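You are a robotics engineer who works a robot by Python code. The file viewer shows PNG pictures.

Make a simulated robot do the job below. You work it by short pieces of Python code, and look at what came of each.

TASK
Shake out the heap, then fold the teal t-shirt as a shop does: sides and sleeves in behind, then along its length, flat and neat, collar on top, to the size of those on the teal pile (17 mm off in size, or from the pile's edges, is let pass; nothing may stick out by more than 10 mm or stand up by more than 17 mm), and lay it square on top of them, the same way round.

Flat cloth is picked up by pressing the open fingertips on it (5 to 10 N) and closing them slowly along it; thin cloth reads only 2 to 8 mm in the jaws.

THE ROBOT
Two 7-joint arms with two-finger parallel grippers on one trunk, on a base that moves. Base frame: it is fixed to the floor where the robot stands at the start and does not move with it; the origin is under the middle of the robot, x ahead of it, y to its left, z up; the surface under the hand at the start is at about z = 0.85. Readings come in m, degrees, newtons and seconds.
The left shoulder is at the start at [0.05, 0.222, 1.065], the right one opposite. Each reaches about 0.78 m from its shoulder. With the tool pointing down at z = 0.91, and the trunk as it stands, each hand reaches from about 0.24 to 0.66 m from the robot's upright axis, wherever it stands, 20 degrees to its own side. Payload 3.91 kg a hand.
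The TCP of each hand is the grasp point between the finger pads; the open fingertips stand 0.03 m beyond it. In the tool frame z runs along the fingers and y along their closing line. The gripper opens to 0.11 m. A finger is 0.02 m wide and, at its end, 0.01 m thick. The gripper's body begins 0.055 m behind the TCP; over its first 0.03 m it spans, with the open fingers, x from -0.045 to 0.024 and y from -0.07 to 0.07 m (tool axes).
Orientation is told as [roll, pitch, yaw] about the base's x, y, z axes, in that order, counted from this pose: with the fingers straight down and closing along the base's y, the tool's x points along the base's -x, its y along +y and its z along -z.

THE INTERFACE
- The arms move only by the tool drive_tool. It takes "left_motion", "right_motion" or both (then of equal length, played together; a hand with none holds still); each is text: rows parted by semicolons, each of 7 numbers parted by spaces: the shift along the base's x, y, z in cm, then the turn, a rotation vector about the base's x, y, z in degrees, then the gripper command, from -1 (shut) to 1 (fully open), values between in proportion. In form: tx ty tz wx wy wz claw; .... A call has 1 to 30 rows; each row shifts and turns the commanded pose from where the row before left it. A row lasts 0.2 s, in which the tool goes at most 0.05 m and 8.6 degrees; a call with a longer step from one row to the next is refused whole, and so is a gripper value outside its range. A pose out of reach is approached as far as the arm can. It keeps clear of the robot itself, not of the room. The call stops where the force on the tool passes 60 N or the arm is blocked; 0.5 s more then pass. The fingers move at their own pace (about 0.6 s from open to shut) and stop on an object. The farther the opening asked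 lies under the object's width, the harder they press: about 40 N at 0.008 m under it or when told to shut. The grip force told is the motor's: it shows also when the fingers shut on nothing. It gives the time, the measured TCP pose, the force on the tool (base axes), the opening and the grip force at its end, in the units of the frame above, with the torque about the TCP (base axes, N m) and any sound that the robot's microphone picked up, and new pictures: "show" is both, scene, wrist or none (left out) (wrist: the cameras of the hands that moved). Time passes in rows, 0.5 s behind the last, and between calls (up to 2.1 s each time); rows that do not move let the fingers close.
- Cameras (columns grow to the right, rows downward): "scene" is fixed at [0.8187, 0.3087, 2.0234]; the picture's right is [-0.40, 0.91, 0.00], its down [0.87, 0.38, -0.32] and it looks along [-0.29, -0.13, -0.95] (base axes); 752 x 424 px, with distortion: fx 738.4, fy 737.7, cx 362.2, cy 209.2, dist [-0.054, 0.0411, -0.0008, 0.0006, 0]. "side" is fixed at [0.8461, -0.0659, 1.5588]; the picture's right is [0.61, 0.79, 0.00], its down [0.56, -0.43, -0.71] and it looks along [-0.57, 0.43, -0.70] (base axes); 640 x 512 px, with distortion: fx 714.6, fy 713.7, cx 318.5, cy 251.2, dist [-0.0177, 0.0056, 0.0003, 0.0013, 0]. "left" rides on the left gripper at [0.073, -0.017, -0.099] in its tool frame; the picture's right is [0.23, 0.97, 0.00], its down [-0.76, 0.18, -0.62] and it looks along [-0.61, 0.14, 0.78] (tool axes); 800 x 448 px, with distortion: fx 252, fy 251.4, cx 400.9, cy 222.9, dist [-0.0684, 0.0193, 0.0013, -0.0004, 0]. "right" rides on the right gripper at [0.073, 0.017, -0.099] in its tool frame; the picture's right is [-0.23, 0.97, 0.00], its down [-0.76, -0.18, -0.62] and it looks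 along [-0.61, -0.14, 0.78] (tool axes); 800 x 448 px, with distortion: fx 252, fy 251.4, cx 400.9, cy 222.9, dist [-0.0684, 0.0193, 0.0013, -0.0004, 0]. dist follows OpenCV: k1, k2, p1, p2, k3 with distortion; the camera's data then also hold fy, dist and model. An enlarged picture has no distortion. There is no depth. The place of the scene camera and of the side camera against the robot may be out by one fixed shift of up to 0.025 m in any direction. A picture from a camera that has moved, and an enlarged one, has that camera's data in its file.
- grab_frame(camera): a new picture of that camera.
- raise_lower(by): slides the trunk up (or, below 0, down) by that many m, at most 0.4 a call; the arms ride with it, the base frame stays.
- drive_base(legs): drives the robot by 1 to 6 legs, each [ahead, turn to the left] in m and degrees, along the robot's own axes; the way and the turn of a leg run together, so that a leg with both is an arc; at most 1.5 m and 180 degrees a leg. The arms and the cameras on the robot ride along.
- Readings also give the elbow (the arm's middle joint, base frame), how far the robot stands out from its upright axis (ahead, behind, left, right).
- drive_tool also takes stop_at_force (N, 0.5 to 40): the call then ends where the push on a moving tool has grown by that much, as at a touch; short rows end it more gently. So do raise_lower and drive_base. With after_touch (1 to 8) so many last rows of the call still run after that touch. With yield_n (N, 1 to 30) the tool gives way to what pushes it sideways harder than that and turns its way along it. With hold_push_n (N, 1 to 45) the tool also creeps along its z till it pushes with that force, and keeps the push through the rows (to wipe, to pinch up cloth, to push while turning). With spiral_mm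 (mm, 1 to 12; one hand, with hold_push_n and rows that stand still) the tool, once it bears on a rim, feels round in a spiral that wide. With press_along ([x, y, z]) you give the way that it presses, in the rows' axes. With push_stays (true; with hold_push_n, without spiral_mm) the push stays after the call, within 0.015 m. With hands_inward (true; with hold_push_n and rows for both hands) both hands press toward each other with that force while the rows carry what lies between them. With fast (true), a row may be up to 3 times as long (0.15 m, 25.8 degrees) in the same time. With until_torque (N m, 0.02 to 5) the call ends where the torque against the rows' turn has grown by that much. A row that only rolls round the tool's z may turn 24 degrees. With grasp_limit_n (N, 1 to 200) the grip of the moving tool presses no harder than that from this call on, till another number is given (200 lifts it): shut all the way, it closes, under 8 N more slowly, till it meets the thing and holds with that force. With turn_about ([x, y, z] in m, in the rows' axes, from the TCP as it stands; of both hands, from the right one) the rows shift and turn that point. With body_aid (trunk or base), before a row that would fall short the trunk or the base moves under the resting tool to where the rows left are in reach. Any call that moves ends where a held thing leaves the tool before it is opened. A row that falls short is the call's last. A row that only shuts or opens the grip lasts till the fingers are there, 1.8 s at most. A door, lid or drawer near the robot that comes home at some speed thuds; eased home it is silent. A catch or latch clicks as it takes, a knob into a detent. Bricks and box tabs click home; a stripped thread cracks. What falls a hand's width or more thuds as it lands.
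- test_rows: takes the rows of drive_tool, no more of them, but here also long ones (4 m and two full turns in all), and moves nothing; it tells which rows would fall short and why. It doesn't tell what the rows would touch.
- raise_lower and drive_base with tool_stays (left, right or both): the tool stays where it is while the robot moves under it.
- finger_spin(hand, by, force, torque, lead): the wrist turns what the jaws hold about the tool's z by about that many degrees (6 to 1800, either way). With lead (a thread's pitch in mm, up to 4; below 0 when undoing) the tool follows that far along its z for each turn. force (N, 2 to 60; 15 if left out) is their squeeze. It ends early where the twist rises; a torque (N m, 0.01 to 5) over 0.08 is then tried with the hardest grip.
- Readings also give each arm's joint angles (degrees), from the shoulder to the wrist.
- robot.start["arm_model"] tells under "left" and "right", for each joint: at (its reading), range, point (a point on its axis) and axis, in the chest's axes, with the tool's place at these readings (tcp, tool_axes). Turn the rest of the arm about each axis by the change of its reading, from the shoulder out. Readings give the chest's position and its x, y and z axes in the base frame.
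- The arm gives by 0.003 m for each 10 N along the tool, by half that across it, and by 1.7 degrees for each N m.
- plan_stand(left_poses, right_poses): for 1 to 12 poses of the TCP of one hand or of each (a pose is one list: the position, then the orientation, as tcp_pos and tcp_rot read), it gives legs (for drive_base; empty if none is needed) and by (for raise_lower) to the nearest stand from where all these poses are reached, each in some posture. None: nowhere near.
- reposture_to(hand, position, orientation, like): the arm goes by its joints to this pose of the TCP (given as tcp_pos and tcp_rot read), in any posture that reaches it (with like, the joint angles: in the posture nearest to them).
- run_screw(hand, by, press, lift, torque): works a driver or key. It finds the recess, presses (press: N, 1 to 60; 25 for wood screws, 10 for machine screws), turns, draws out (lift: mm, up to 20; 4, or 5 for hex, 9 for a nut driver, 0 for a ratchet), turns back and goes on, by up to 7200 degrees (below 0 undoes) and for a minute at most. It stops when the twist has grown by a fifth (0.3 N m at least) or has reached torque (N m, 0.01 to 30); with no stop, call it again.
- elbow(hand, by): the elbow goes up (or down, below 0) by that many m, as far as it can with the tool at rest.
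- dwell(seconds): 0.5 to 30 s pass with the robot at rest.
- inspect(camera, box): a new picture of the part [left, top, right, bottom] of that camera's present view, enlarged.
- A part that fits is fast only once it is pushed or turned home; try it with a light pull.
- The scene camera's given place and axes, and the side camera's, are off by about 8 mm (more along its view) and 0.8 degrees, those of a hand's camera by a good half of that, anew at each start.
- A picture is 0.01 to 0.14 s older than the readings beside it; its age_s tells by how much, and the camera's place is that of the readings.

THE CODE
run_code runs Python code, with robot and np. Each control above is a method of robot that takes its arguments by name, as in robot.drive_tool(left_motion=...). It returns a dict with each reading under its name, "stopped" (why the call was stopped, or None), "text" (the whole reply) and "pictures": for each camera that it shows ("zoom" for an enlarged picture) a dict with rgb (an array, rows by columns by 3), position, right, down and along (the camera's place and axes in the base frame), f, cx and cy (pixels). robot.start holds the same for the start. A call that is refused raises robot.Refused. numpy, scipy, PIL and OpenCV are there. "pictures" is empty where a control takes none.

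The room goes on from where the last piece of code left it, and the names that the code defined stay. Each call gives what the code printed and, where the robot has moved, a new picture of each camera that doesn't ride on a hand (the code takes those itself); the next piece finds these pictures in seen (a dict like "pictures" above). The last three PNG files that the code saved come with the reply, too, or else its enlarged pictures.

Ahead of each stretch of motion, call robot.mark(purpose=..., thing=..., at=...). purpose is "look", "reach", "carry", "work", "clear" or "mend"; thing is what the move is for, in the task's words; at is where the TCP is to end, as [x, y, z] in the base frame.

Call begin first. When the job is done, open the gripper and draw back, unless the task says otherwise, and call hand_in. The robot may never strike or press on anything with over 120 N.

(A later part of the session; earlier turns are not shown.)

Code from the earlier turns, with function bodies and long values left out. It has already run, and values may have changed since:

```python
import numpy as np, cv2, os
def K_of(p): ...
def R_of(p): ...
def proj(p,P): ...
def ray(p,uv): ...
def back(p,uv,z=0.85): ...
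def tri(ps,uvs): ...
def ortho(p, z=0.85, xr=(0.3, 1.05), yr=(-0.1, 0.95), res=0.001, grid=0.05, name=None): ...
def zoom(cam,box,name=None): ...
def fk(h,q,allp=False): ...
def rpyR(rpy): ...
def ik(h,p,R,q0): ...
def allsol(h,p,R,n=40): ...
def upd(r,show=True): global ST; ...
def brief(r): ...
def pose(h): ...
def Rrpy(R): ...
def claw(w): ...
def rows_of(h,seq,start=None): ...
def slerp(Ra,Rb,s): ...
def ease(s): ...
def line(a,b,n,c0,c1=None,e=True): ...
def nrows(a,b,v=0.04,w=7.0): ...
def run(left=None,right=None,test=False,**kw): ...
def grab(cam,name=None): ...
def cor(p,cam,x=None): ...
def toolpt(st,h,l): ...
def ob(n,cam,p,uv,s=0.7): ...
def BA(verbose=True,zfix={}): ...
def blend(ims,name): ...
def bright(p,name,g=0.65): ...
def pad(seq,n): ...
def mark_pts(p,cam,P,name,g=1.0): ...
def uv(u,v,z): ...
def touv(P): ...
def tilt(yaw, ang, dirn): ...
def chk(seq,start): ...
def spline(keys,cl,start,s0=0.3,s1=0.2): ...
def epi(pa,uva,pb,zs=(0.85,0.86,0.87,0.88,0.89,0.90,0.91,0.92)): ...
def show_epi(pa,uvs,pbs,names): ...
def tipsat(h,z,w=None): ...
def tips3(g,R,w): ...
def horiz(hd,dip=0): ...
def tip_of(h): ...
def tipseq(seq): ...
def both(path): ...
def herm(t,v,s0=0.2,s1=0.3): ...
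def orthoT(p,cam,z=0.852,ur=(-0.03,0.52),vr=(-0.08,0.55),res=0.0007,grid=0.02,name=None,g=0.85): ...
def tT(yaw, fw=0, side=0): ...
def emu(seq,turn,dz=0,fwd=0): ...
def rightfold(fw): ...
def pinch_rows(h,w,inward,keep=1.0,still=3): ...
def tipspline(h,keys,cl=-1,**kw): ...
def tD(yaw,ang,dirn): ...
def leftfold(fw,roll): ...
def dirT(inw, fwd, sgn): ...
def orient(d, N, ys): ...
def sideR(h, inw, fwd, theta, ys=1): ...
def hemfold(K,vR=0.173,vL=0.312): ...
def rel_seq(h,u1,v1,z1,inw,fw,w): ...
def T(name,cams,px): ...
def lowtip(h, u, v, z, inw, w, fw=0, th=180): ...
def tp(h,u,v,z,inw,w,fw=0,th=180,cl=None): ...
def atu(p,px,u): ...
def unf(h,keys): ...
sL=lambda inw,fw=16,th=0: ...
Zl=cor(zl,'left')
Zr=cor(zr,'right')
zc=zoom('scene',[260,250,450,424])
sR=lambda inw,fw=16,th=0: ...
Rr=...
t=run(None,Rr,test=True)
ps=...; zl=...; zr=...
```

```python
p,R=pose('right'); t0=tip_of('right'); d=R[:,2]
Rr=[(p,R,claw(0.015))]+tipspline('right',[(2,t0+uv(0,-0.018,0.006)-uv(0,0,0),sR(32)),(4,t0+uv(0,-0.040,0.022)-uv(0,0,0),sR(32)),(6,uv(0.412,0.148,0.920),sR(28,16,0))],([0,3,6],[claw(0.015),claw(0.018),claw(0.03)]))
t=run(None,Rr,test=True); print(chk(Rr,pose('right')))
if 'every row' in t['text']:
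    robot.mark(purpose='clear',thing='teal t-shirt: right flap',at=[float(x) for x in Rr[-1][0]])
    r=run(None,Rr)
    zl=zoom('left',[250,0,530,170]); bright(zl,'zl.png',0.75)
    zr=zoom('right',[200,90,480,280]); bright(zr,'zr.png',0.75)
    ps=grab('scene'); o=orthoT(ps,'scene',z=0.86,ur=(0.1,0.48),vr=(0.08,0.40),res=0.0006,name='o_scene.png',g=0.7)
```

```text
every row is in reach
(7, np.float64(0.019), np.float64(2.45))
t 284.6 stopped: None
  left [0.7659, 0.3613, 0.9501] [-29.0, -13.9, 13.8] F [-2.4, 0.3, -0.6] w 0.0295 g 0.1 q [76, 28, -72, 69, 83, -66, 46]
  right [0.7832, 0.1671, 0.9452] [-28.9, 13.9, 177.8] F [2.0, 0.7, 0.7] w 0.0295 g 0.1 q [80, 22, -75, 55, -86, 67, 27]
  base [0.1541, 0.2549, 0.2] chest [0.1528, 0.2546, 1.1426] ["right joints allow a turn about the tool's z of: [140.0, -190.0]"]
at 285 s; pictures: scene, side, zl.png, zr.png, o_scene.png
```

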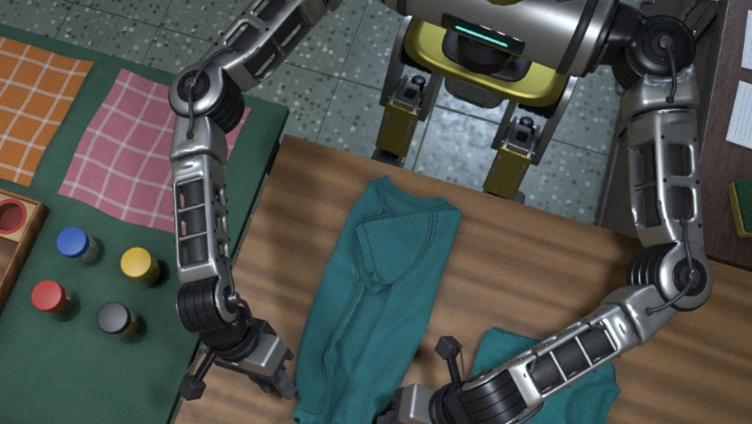

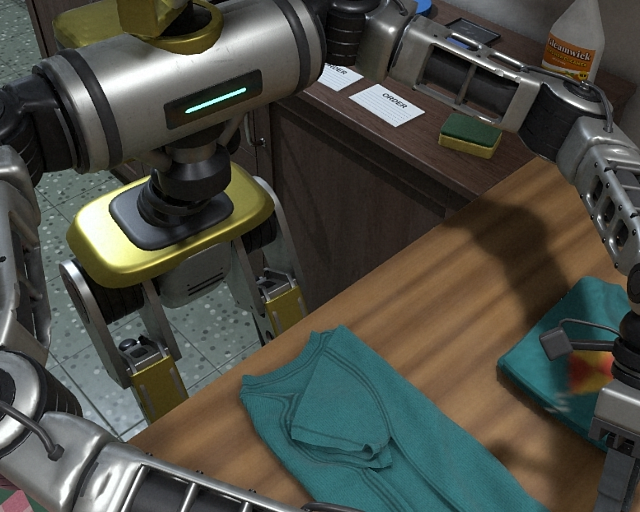

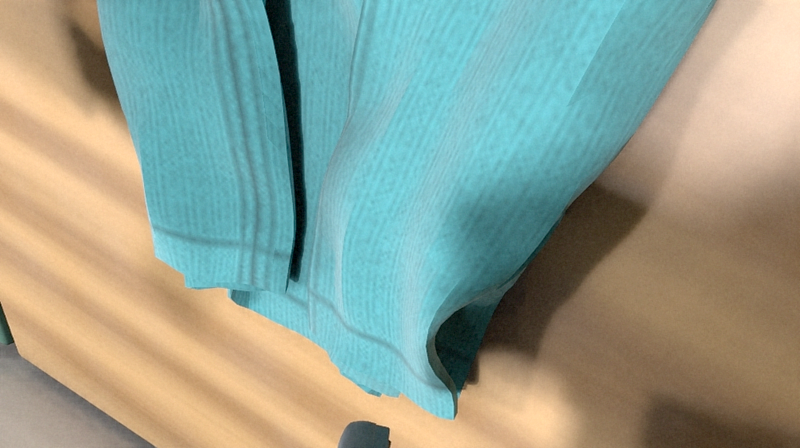

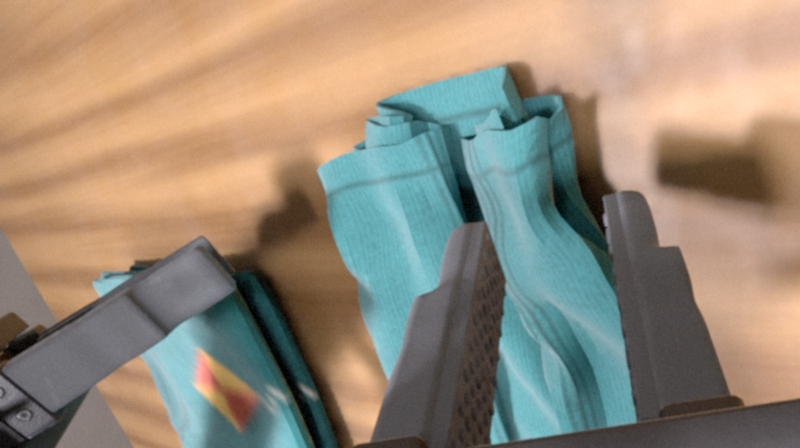

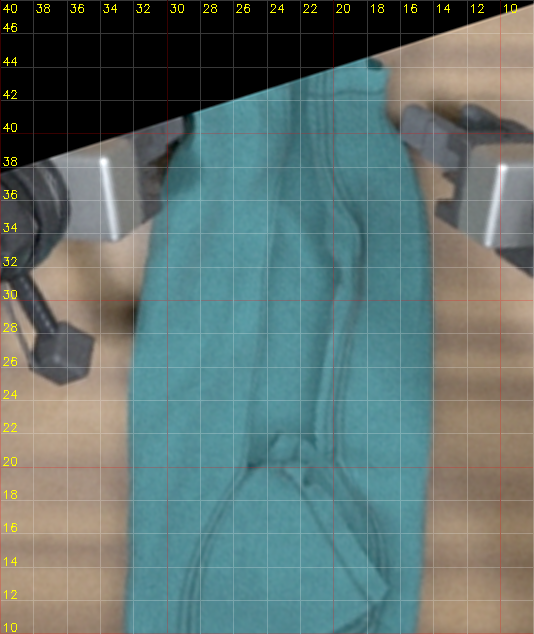

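```python
Zl=cor(zl,'left'); Zr=cor(zr,'right')
for px in [(515,283),(492,310),(478,355),(458,392)]:
    print('L lower',px,touv(back(Zl,px,0.856)),touv(back(Zl,px,0.862)))
for px in [(562,97),(572,140),(583,200),(604,240)]:
    print('R lower',px,touv(back(Zr,px,0.856)),touv(back(Zr,px,0.862)))
T('R top corner',[Zl,Zr],[(157,258),(548,118)])
T('R flap corner',[Zl,Zr],[(286,292),(463,139)])
for inw in (14,20):
  for fw in (4,8,12):
    w=0.028
    zt=0.85+0.01*np.sin(np.radians(inw))+0.01*np.sin(np.radians(fw))
    L=tipspline('left',[(4,*lowtip('left',0.418,0.298,zt,inw,w,fw,0))],claw(w)); Rr=tipspline('right',[(4,*lowtip('right',0.418,0.164,zt,inw,w,fw,0))],claw(w))
    L=L+[tp('left',0.418,0.281,zt,inw,0.009,fw,0)]; Rr=Rr+[tp('right',0.418,0.181,zt,inw,0.009,fw,0)]
    print(inw,fw); t=run(L,Rr,test=True)
```

```text
L lower (515, 283) [[0.4   0.294 0.856]] [[0.397 0.296 0.862]]
L lower (492, 310) [[0.411 0.29  0.856]] [[0.408 0.292 0.862]]
L lower (478, 355) [[0.427 0.291 0.856]] [[0.423 0.292 0.862]]
L lower (458, 392) [[0.444 0.288 0.856]] [[0.44  0.29  0.862]]
R lower (562, 97) [[0.444 0.175 0.856]] [[0.444 0.171 0.862]]
R lower (572, 140) [[0.429 0.174 0.856]] [[0.43  0.171 0.862]]
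R lower (583, 200) [[0.407 0.175 0.856]] [[0.408 0.171 0.862]]
R lower (604, 240) [[0.39  0.169 0.856]] [[0.392 0.166 0.862]]
R top corner [0.442 0.169 0.879] [0.003 0.003]
R flap corner [0.438 0.217 0.865] [0.001 0.001]
14 4
right hand would fall short: row 4 (row 4: the arm is stretched; short by 0.008 m and 3.0 degrees; no clear posture reaches the last pose from here; it does with the base 0.1 m ahead and 0.0 to the left; it does with the tool turned by [23.0, -18.0, -4.0] degrees about the base axes; with body_aid the robot looks for a place from which the rows are in reach)
14 8
every row is in reach
14 12
every row is in reach
20 4
right hand would fall short: row 4 (row 4: the arm is stretched; short by 0.007 m and 2.0 degrees; no clear posture reaches the last pose from here; it does with the base 0.1 m ahead and 0.0 to the left; it does with the tool turned by [23.0, -18.0, -6.0] degrees about the base axes; with body_aid the robot looks for a place from which the rows are in reach)
20 8
every row is in reach
20 12
every row is in reach
at 285 s; pictures: scene, side
```

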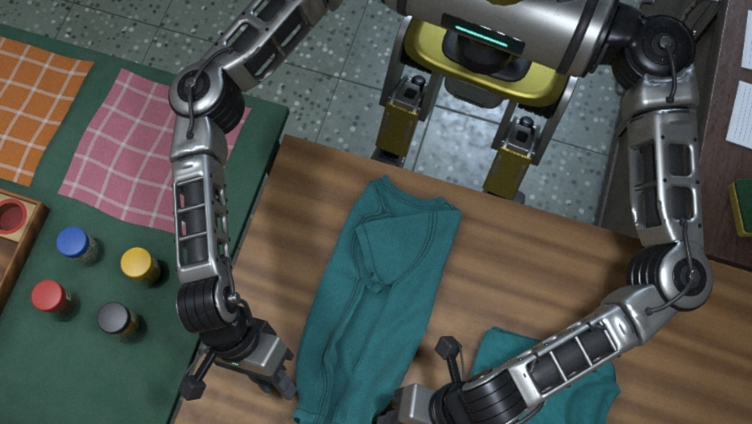

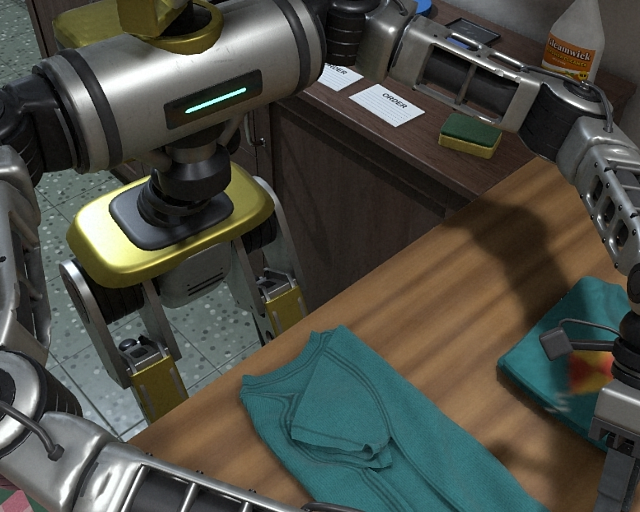

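```python
def zpad(a,fw,press=0.001): return 0.85+0.01*np.sin(np.radians(a))+0.01*np.sin(np.radians(abs(fw)))-press
FW={'left':4,'right':8}; V0={'left':0.296,'right':0.168}; SG={'left':-1,'right':1}
def appr(h):
    a=15; w=0.028; fw=FW[h]; zp=zpad(a,fw)
    return tipspline(h,[(3,*lowtip(h,0.415,V0[h]-SG[h]*0.009,zp+0.030,a+2,w,fw,0)),(5,*lowtip(h,0.417,V0[h]-SG[h]*0.002,zp+0.008,a,w,fw,0)),(7,*lowtip(h,0.418,V0[h],zp,a,w,fw,0))],claw(w))
L=appr('left'); Rr=appr('right')
t=run(L,Rr,test=True); print(chk(L,pose('left')),chk(Rr,pose('right')))
if 'every row' in t['text']:
    robot.mark(purpose='reach',thing='teal t-shirt: hem corners',at=[float(x) for x in L[-1][0]])
    r=run(L+[L[-1]],Rr+[Rr[-1]])
    for h in ['left','right']: print(h,touv(tip_of(h)))
    zl=zoom('left',[270,60,550,230]); bright(zl,'zl.png',0.7)
    zr=zoom('right',[260,90,540,260]); bright(zr,'zr.png',0.7)
```

```text
every row is in reach
(7, np.float64(0.018), np.float64(5.41)) (7, np.float64(0.017), np.float64(4.54))
t 286.3 stopped: None
  left [0.7796, 0.3249, 0.8862] [-15.0, -3.9, 7.0] F [-3.8, 3.5, 2.8] w 0.0295 g 0.5 q [79, 4, -76, 31, 84, -76, 31]
  right [0.7884, 0.2094, 0.8863] [-15.1, 7.8, -175.7] F [0.9, -2.1, 3.5] w 0.0295 g 0.2 q [81, -1, -82, 23, -89, 73, 16]
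  base [0.1541, 0.2549, 0.2] chest [0.1521, 0.2546, 1.1427] ["left joints allow a turn about the tool's z of: [200.0, -140.0]", "right joints allow a turn about the tool's z of: [150.0, -190.0]"]
left [0.418 0.283 0.857]
right [0.417 0.183 0.858]
at 286 s; pictures: scene, side, zl.png, zr.png
```

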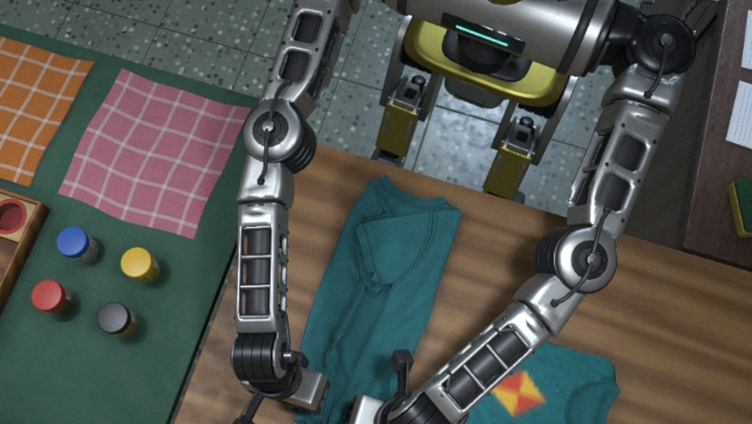

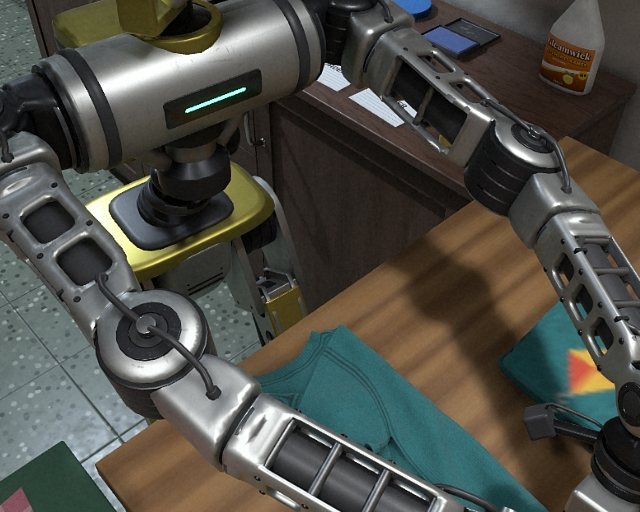

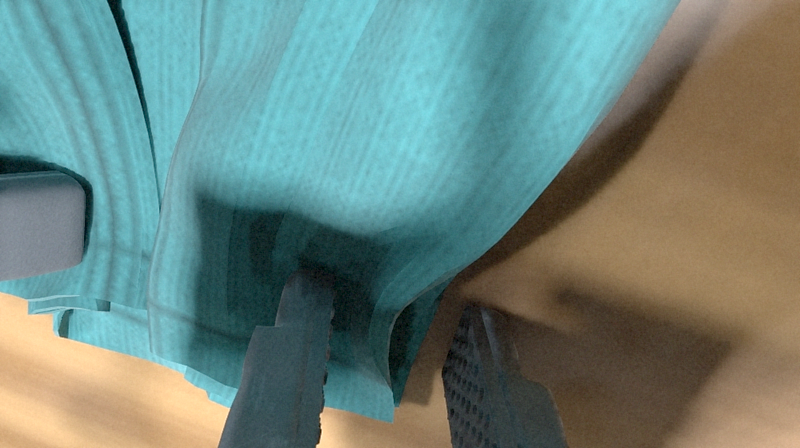

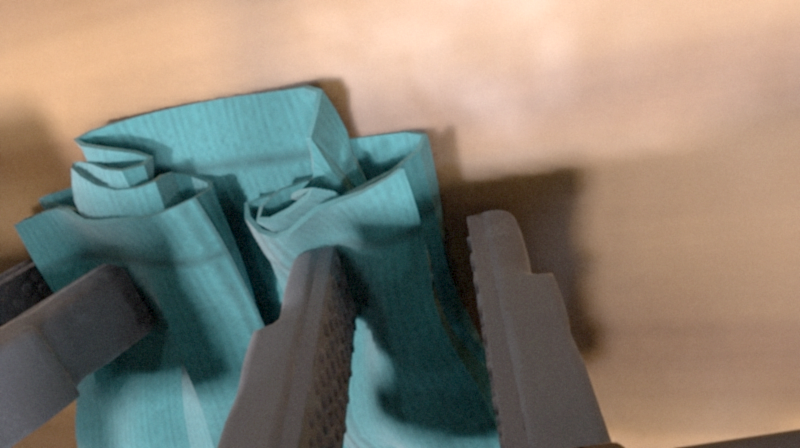

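```python
def closeseq(h):
    s=[]
    for dv,a,w,dfw in [(0.004,16,0.024,0),(0.009,18,0.018,0.5),(0.013,20,0.0125,1),(0.017,22,0.008,2)]:
        fw=FW[h]+dfw
        s.append(tp(h,0.418,V0[h]+SG[h]*dv,zpad(a,fw),a,w,fw,0,cl=(-1 if w<0.01 else None)))
    return s+[s[-1]]*2
L=closeseq('left'); Rr=closeseq('right')
t=run(L,Rr,test=True); print(chk(L,pose('left')),chk(Rr,pose('right')))
if 'every row' in t['text']:
    r=run(L,Rr)
    for h in ['left','right']: print(h,touv(tip_of(h)))
    zl=zoom('left',[270,60,550,230]); bright(zl,'zl.png',0.7)
    zr=zoom('right',[260,90,540,260]); bright(zr,'zr.png',0.7)
```

```text
every row is in reach
(6, np.float64(0.0028), np.float64(2.24)) (6, np.float64(0.0016), np.float64(2.24))
t 288.0 stopped: None
  left [0.779, 0.3202, 0.8833] [-22.1, -5.6, 8.3] F [-2.1, 2.5, 2.5] w 0.0036 g 8.0 q [76, 9, -73, 40, 85, -71, 33]
  right [0.7882, 0.2115, 0.8836] [-22.4, 9.2, -177.9] F [1.1, -1.6, 4.0] w 0.0047 g 40.0 q [78, 5, -79, 31, -87, 69, 18]
  base [0.1541, 0.2549, 0.2] chest [0.1523, 0.2548, 1.1426] ["left joints allow a turn about the tool's z of: [200.0, -140.0]", "right joints allow a turn about the tool's z of: [150.0, -190.0]"]
left [0.418 0.275 0.856]
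right [0.418 0.188 0.856]
at 288 s; pictures: scene, side, zl.png, zr.png
```

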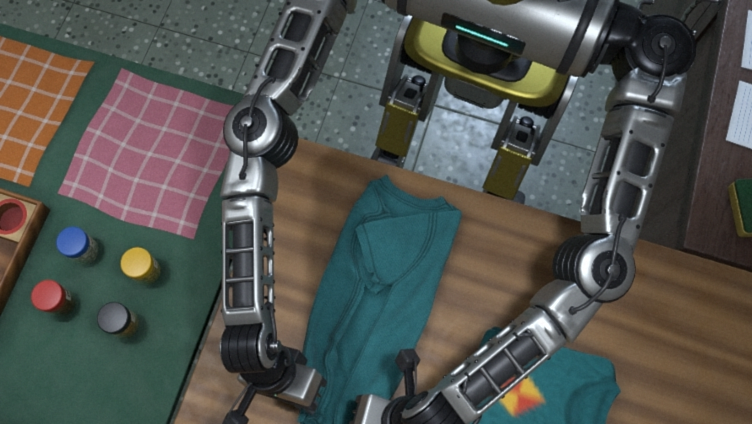

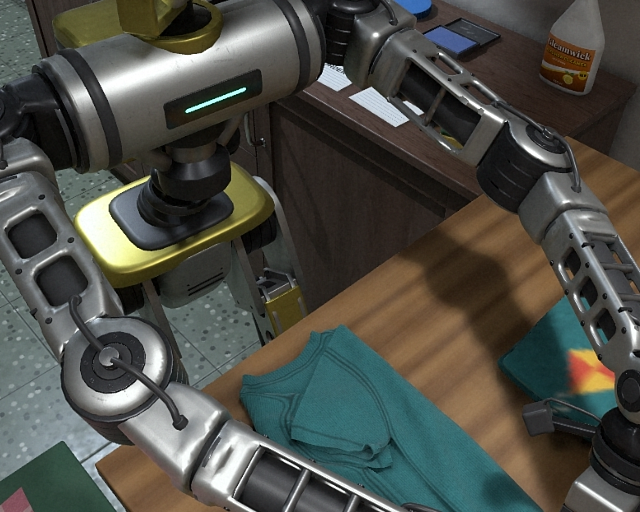

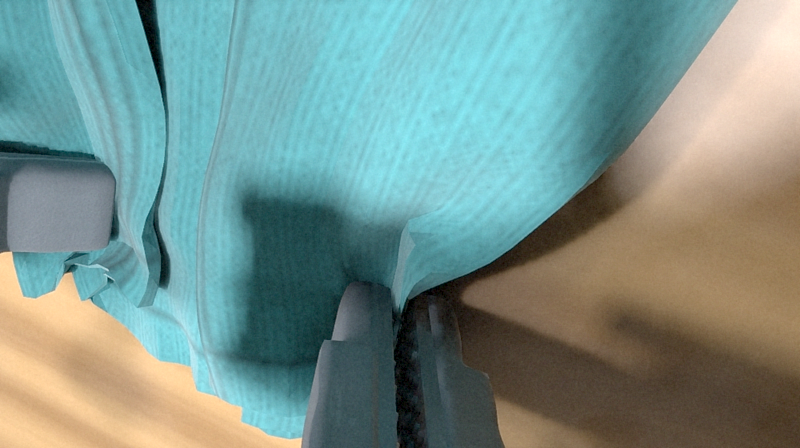

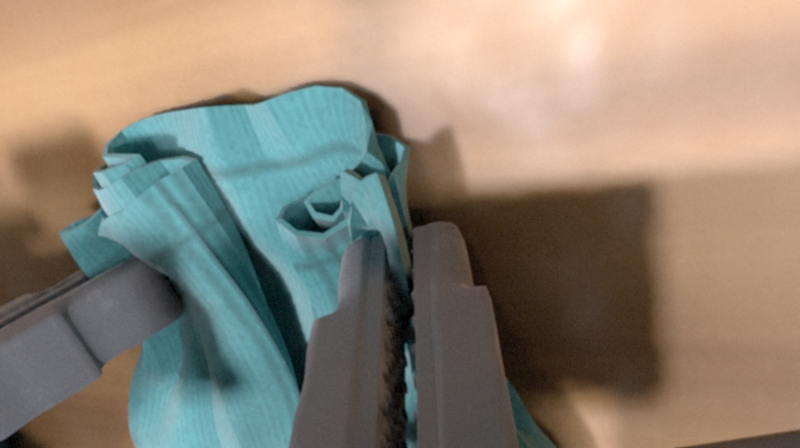

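```python
def fk(h,keys):
    return [(n,uv(u,vc-SG[h]*sp/2,zz),sideR(h,inw,fw,th)) for n,u,zz,vc,sp,inw,fw,th in keys]
K=[(2,0.416,0.875,0.232,0.098,28,11,4),(5,0.402,0.925,0.234,0.120,38,11,22)]
L=tipspline('left',fk('left',K),-1); Rr=tipspline('right',fk('right',K),-1)
t=run(L,Rr,test=True); print(chk(L,pose('left')),chk(Rr,pose('right')))
if 'every row' in t['text']:
    robot.mark(purpose='work',thing='teal t-shirt: length fold, hem over to the collar end',at=[float(x) for x in L[-1][0]])
    r=run(L,Rr)
    zl=zoom('left',[200,30,550,240]); bright(zl,'zl.png',0.7)
    zr=zoom('right',[200,70,540,280]); bright(zr,'zr.png',0.7)
    zc=zoom('scene',[260,250,450,424]); bright(zc,'zc.png',0.65)
```

```text
every row is in reach
(5, np.float64(0.0217), np.float64(6.28)) (5, np.float64(0.0213), np.float64(6.28))
t 289.5 stopped: None
  left [0.7575, 0.3429, 0.9468] [-33.6, -21.8, -5.5] F [-1.3, 1.1, -0.8] w 0.0036 g 7.6 q [72, 28, -67, 67, 91, -64, 18]
  right [0.774, 0.1886, 0.9478] [-33.9, 21.7, -162.8] F [2.1, 0.8, 1.9] w 0.0046 g 40.1 q [76, 19, -69, 50, -78, 69, -1]
  base [0.1541, 0.2549, 0.2] chest [0.1528, 0.2546, 1.1422] ["left joints allow a turn about the tool's z of: [190.0, -150.0]", "right joints allow a turn about the tool's z of: [180.0, -170.0]"]
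at 290 s; pictures: scene, side, zl.png, zr.png, zc.png
```

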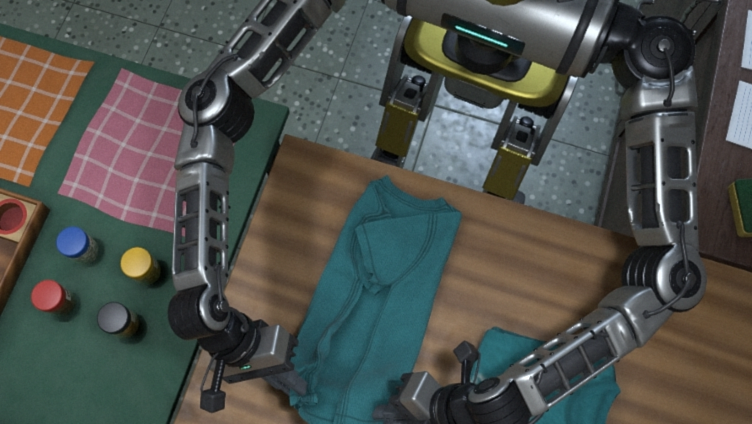

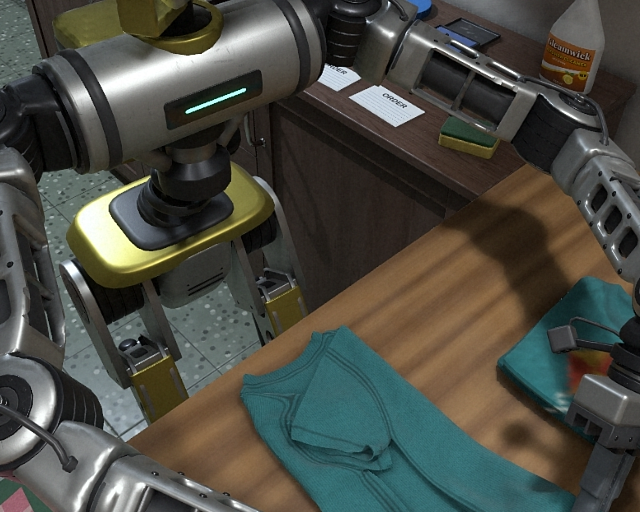

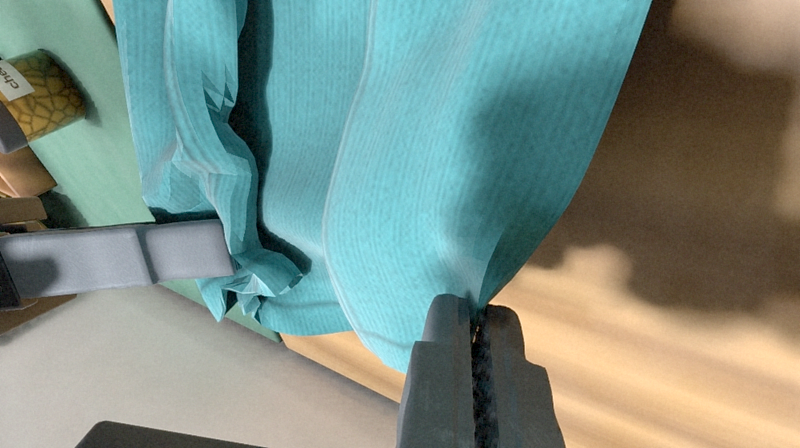

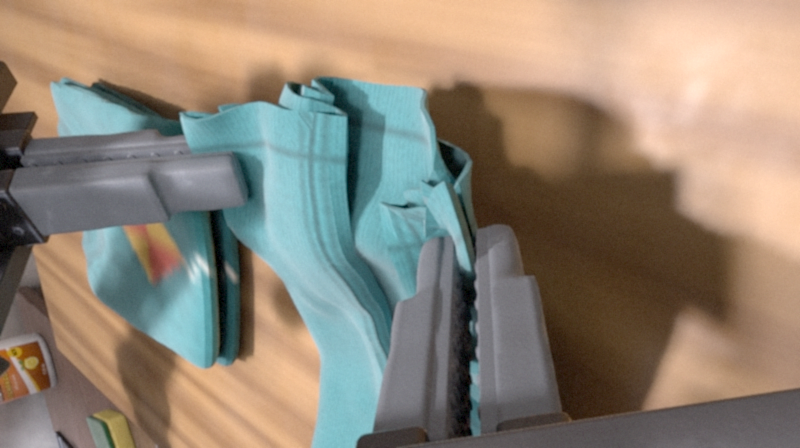

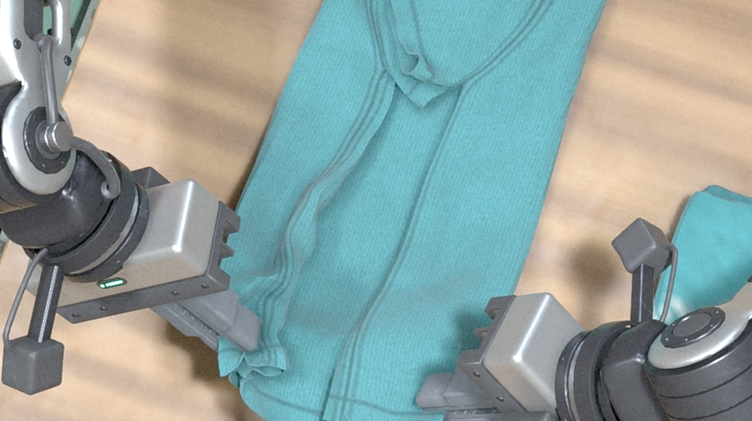

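```python
K=[(3,0.360,0.975,0.237,0.116,43,9,44),(7,0.298,1.003,0.240,0.113,45,6,72),(11,0.232,1.008,0.243,0.110,45,3,100),(15,0.163,0.985,0.246,0.107,45,0,129),(18,0.112,0.943,0.248,0.105,45,0,151),(21,0.086,0.900,0.249,0.104,45,0,170)]
L=tipspline('left',fk('left',K),-1); Rr=tipspline('right',fk('right',K),-1)
t=run(L,Rr,test=True); print(chk(L,pose('left')),chk(Rr,pose('right')))
if 'every row' in t['text'] and max(chk(L,pose('left'))[2],chk(Rr,pose('right'))[2])<8.5:
    robot.mark(purpose='work',thing='teal t-shirt: length fold, hem over to the collar end',at=[float(x) for x in L[-1][0]])
    r=run(L,Rr)
    for h in ['left','right']: print(h,touv(tip_of(h)))
    zc=zoom('scene',[300,160,490,330]); o=orthoT(zc,'scene',z=0.875,ur=(0.0,0.27),vr=(0.10,0.37),res=0.0004,name='o_c.png',g=0.7)
    z=zoom('side',[205,290,465,498]); bright(z,'zs.png',0.75)
    zr=zoom('right',[300,60,600,260]); bright(zr,'zr.png',0.7)
```

```text
every row is in reach
(21, np.float64(0.0261), np.float64(7.33)) (21, np.float64(0.0258), np.float64(7.34))
t 294.3 stopped: None
  left [0.4478, 0.3213, 0.9214] [44.7, -6.6, -167.0] F [-2.0, 1.8, 0.4] w 0.0035 g 6.8 q [48, 59, -67, 138, 76, -51, -94]
  right [0.4634, 0.1756, 0.9207] [44.7, 7.0, -1.0] F [2.6, 0.2, 2.7] w 0.0046 g 40.9 q [46, 58, -60, 129, -87, 58, -118]
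  base [0.1541, 0.2549, 0.2] chest [0.1529, 0.2546, 1.1428] ["left joints allow a turn about the tool's z of: [80.0, -270.0]", "right joints allow a turn about the tool's z of: [290.0, -50.0]"]
left [0.086 0.301 0.9  ]
right [0.086 0.197 0.9  ]
at 295 s; pictures: scene, side, o_c.png, zs.png, zr.png
```

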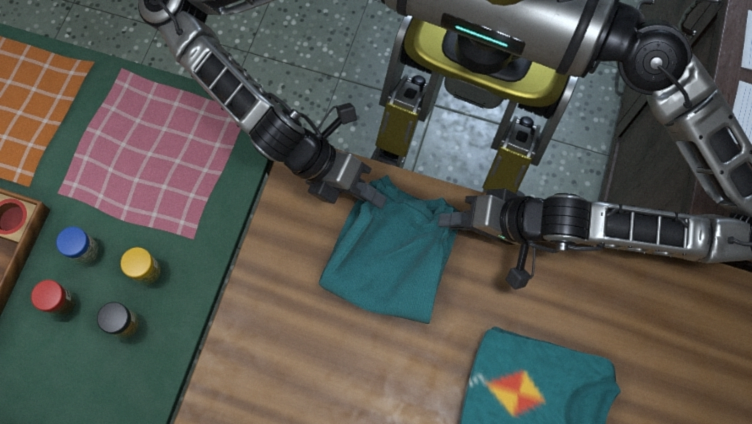

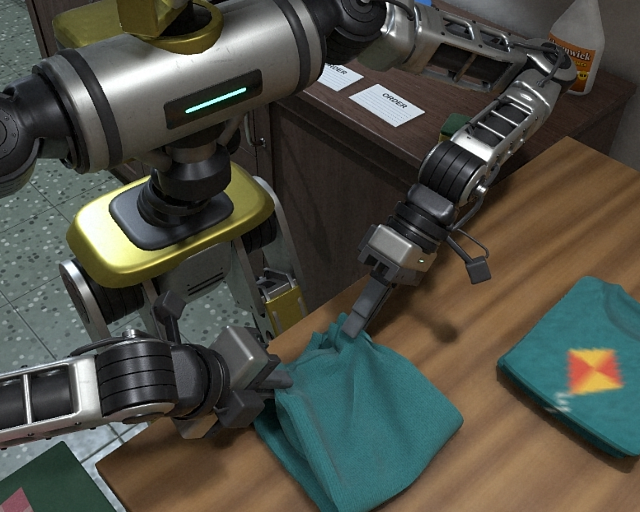

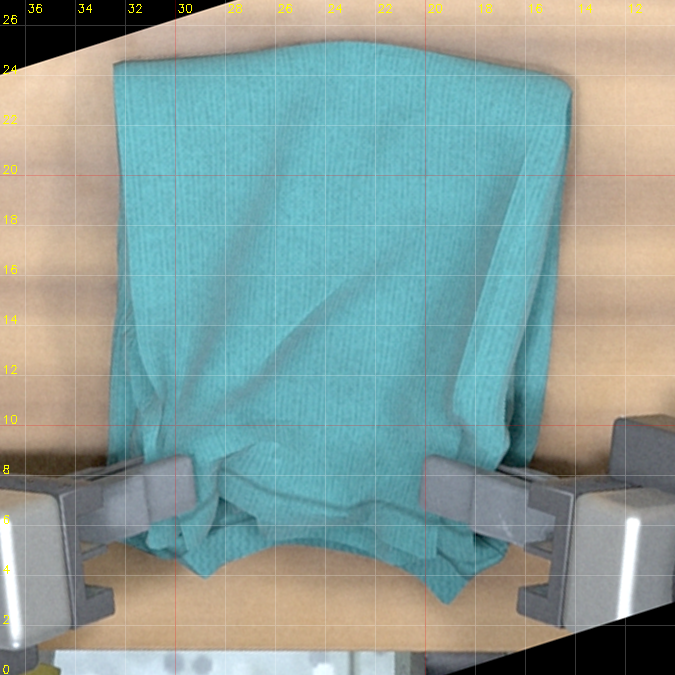

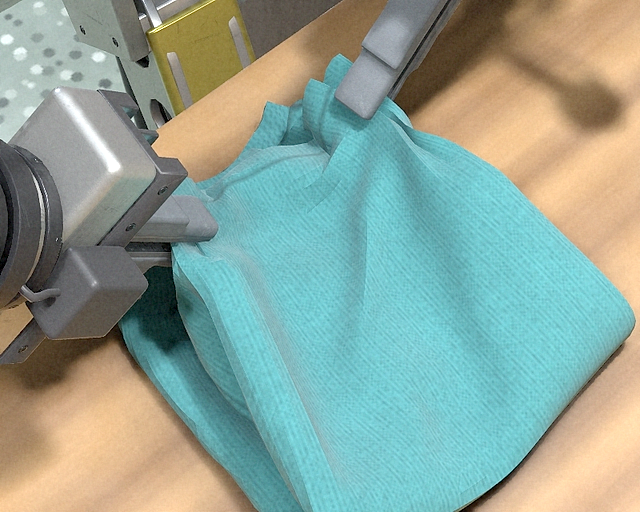

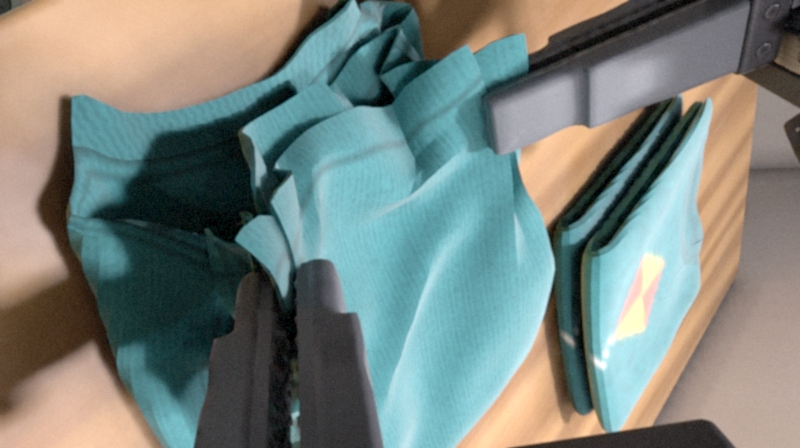

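```python
pl=grab('left'); bright(pl,'l.png',0.7)
zl=zoom('left',[290,30,590,230]); bright(zl,'zl.png',0.6)
zc2=zoom('scene',[350,165,470,245]); bright(zc2,'zc.png',0.6)
```

```text
at 295 s; pictures: l.png, zl.png, zc.png
```

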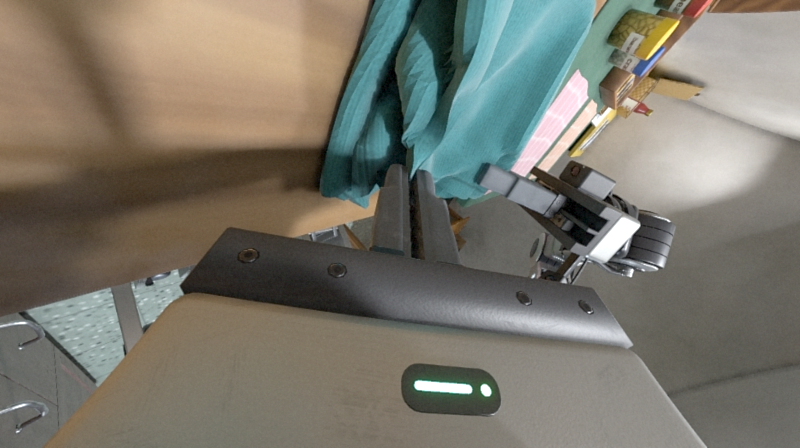

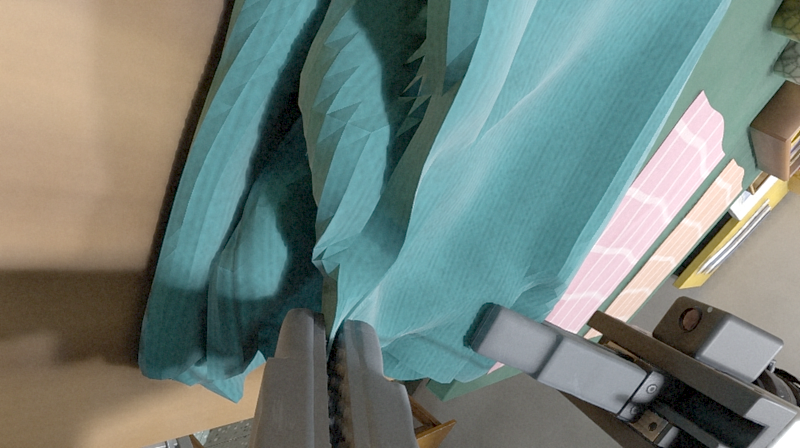

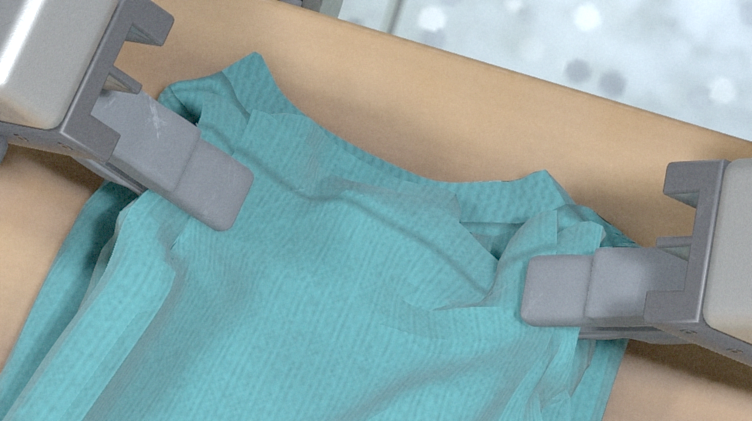

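```python
Zl=cor(zl,'left'); Zr=cor(zr,'right'); Zc=cor(zc2,'scene')
for nm,px in [('flap corner',(205,362)),('flap band',(209,290)),('flap up',(240,215)),('flap up2',(262,172)),('shoulder',(141,374)),('neckL',(237,402)),('bulge',(300,90)),('tip',(310,312))]:
    print(nm,[atu(Zl,px,u) for u in (0.04,0.06,0.08,0.10,0.12)])
zr2=zoom('right',[400,40,520,130]); bright(zr2,'zr.png',0.6)
z=zoom('side',[290,295,400,383]); bright(z,'zs.png',0.65)
```

```text
flap corner [array([0.04 , 0.29 , 0.846]), array([0.06 , 0.313, 0.868]), array([0.08 , 0.335, 0.89 ]), array([0.1  , 0.358, 0.911]), array([0.12 , 0.38 , 0.933])]
flap band [array([0.04 , 0.253, 0.797]), array([0.06 , 0.282, 0.828]), array([0.08 , 0.311, 0.858]), array([0.1  , 0.34 , 0.888]), array([0.12 , 0.369, 0.918])]
flap up [array([0.04 , 0.165, 0.712]), array([0.06 , 0.209, 0.757]), array([0.08 , 0.254, 0.802]), array([0.1  , 0.298, 0.847]), array([0.12 , 0.342, 0.892])]
flap up2 [array([0.04 , 0.07 , 0.624]), array([0.06 , 0.131, 0.685]), array([0.08 , 0.192, 0.745]), array([0.1  , 0.253, 0.805]), array([0.12 , 0.314, 0.866])]
shoulder [array([0.04 , 0.319, 0.848]), array([0.06 , 0.336, 0.869]), array([0.08 , 0.354, 0.89 ]), array([0.1  , 0.371, 0.912]), array([0.12 , 0.389, 0.933])]
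neckL [array([0.04 , 0.292, 0.87 ]), array([0.06 , 0.314, 0.888]), array([0.08 , 0.337, 0.905]), array([0.1  , 0.359, 0.923]), array([0.12 , 0.381, 0.94 ])]
bulge [array([ 0.04 , -0.438,  0.146]), array([ 0.06 , -0.289,  0.29 ]), array([ 0.08 , -0.139,  0.434]), array([0.1  , 0.01 , 0.577]), array([0.12 , 0.16 , 0.721])]
tip [array([0.04 , 0.202, 0.821]), array([0.06 , 0.239, 0.847]), array([0.08 , 0.278, 0.873]), array([0.1  , 0.316, 0.899]), array([0.12 , 0.353, 0.925])]
at 295 s; pictures: zr.png, zs.png
```

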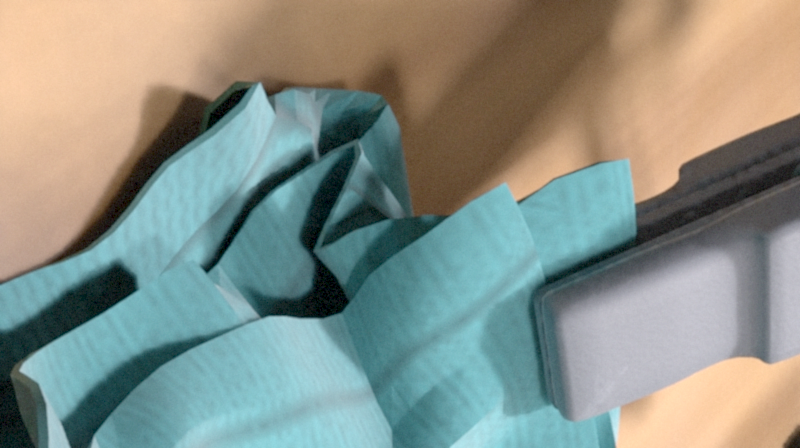

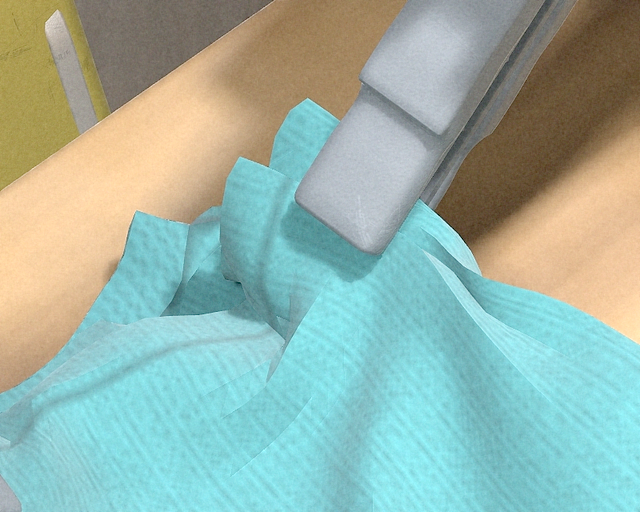

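```python
def kk(h,keys): return [(n,uv(u,v,zz),sideR(h,inw,0,th)) for n,u,v,zz,inw,th in keys]
L=tipspline('left',kk('left',[(3,0.118,0.289,0.944,48,153),(6,0.122,0.254,0.944,52,152),(9,0.099,0.247,0.900,52,167)]),-1)
Rr=tipspline('right',kk('right',[(3,0.116,0.185,0.946,45,153),(6,0.116,0.150,0.950,45,152),(9,0.094,0.144,0.924,45,164)]),-1)
t=run(L,Rr,test=True); print(chk(L,pose('left')),chk(Rr,pose('right')))
if 'every row' in t['text'] and max(chk(L,pose('left'))[2],chk(Rr,pose('right'))[2])<8.5:
    robot.mark(purpose='work',thing='teal t-shirt: length fold, lay the left flap inward under the hem',at=[float(x) for x in L[-1][0]])
    r=run(L,Rr)
    zl=zoom('left',[290,30,590,230]); bright(zl,'zl.png',0.6)
    zr=zoom('right',[300,40,600,240]); bright(zr,'zr.png',0.6)
    zc=zoom('scene',[300,160,490,330]); o=orthoT(zc,'scene',z=0.865,ur=(0.0,0.27),vr=(0.10,0.37),res=0.0004,name='o_c.png',g=0.7)
```

```text
every row is in reach
(9, np.float64(0.0245), np.float64(5.88)) (9, np.float64(0.0251), np.float64(5.7))
t 297.5 stopped: None
  left [0.4661, 0.272, 0.9179] [51.1, -10.4, -165.5] F [-1.3, 2.6, 2.0] w 0.0035 g 7.3 q [48, 50, -70, 132, 71, -46, -89]
  right [0.4768, 0.1239, 0.9453] [43.7, 11.3, -5.5] F [1.1, 1.8, 2.4] w 0.0046 g 40.5 q [46, 67, -54, 127, -74, 62, -122]
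  base [0.1541, 0.2549, 0.2] chest [0.1529, 0.2547, 1.1422] ["left joints allow a turn about the tool's z of: [90.0, -290.0]", "right joints allow a turn about the tool's z of: [300.0, -50.0]"]
at 298 s; pictures: scene, side, zl.png, zr.png, o_c.png
```

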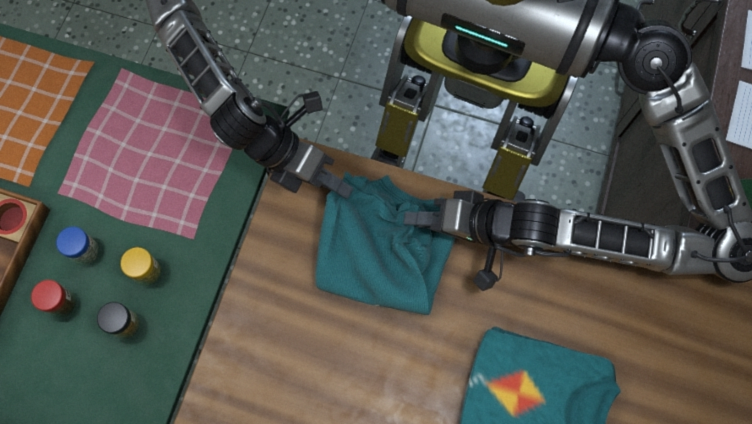

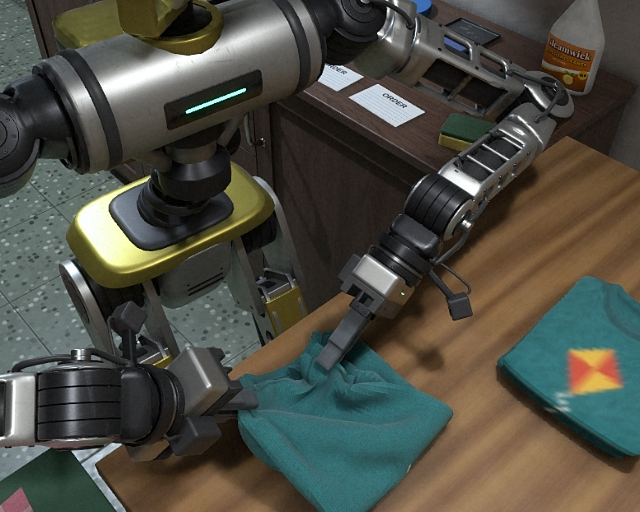

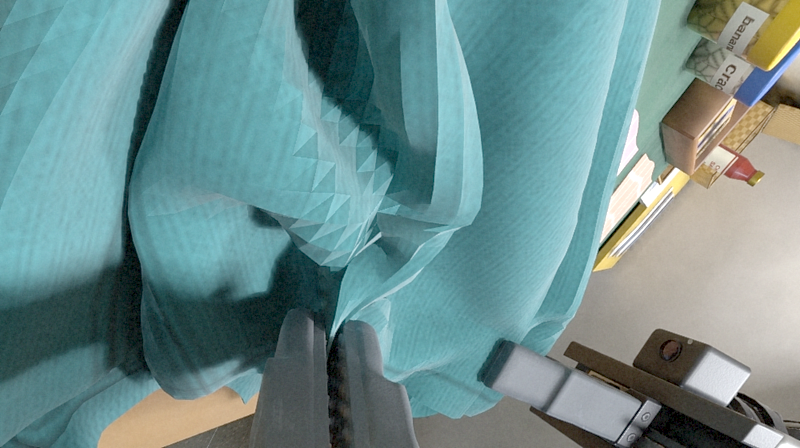

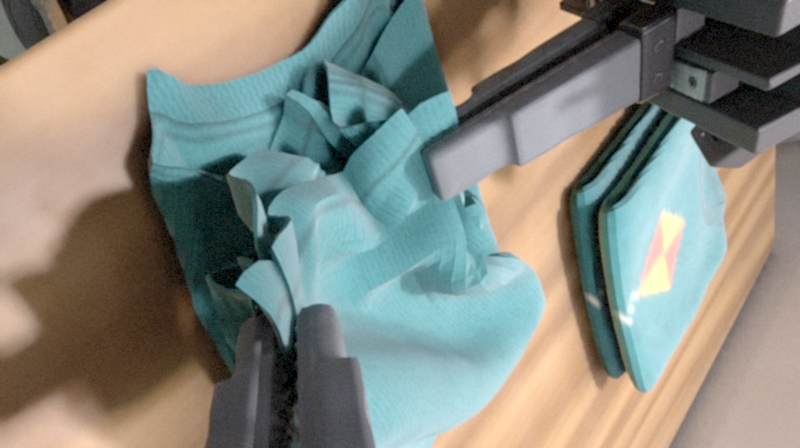

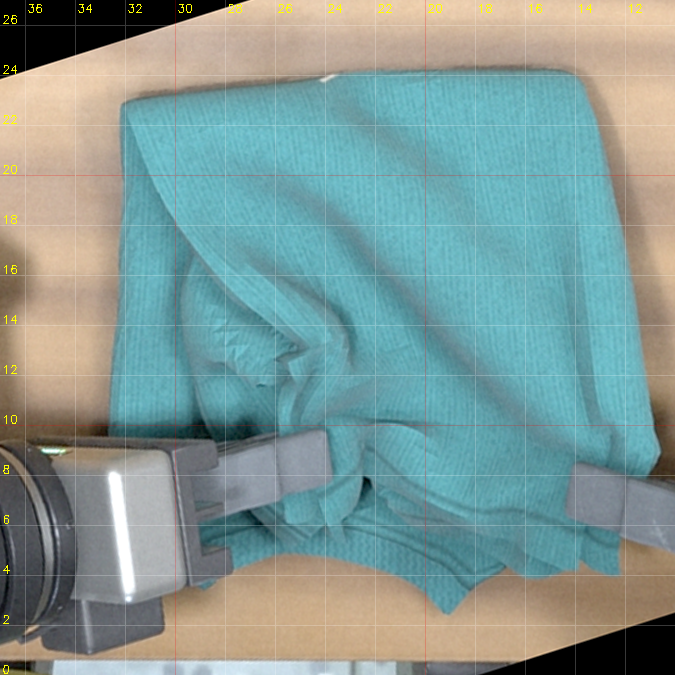

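```python
def kk2(h,keys): return [(n,uv(u,v,zz),sideR(h,inw,fw,th)) for n,u,v,zz,inw,fw,th in keys]
KL=[(3,0.125,0.268,0.955,48,0,148),(6,0.170,0.288,0.998,46,0,125),(10,0.245,0.297,1.014,45,3,93),(14,0.320,0.301,0.994,42,8,62),(18,0.385,0.304,0.940,36,12,31),(22,0.416,0.305,0.878,30,14,3)]
KR=[(3,0.123,0.160,0.965,45,0,146),(6,0.168,0.172,1.000,45,0,124),(10,0.243,0.172,1.014,45,3,93),(14,0.318,0.169,0.994,42,8,62),(18,0.383,0.166,0.940,36,12,31),(22,0.415,0.165,0.878,30,14,3)]
L=tipspline('left',kk2('left',KL),-1); Rr=tipspline('right',kk2('right',KR),-1)
t=run(L,Rr,test=True); print(chk(L,pose('left')),chk(Rr,pose('right')))
if 'every row' in t['text'] and max(chk(L,pose('left'))[2],chk(Rr,pose('right'))[2])<8.5:
    robot.mark(purpose='mend',thing='teal t-shirt: open the length fold, the left flap fell open',at=[float(x) for x in L[-1][0]])
    r=run(L,Rr)
    zl=zoom('left',[170,0,540,220]); bright(zl,'zl.png',0.75)
    zr=zoom('right',[200,90,500,290]); bright(zr,'zr.png',0.75)
    ps=grab('scene'); o=orthoT(ps,'scene',z=0.86,ur=(-0.02,0.48),vr=(0.05,0.43),res=0.0007,name='o_scene.png',g=0.7)
```

```text
every row is in reach
(22, np.float64(0.0255), np.float64(8.03)) (22, np.float64(0.0218), np.float64(7.81))
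t 302.7 stopped: None
  left [0.7698, 0.3515, 0.9035] [-30.5, -14.0, 10.8] F [-1.2, -2.0, 0.2] w 0.0036 g 7.7 q [71, 25, -70, 63, 83, -62, 38]
  right [0.7857, 0.185, 0.9034] [-30.2, 13.7, -178.4] F [-0.8, 2.0, 2.0] w 0.0044 g 40.3 q [76, 17, -74, 47, -85, 65, 18]
  base [0.1541, 0.2549, 0.2] chest [0.1528, 0.2547, 1.1424] ["left joints allow a turn about the tool's z of: [210.0, -130.0]", "right joints allow a turn about the tool's z of: [150.0, -190.0]"]
at 305 s; pictures: scene, side, zl.png, zr.png, o_scene.png
```

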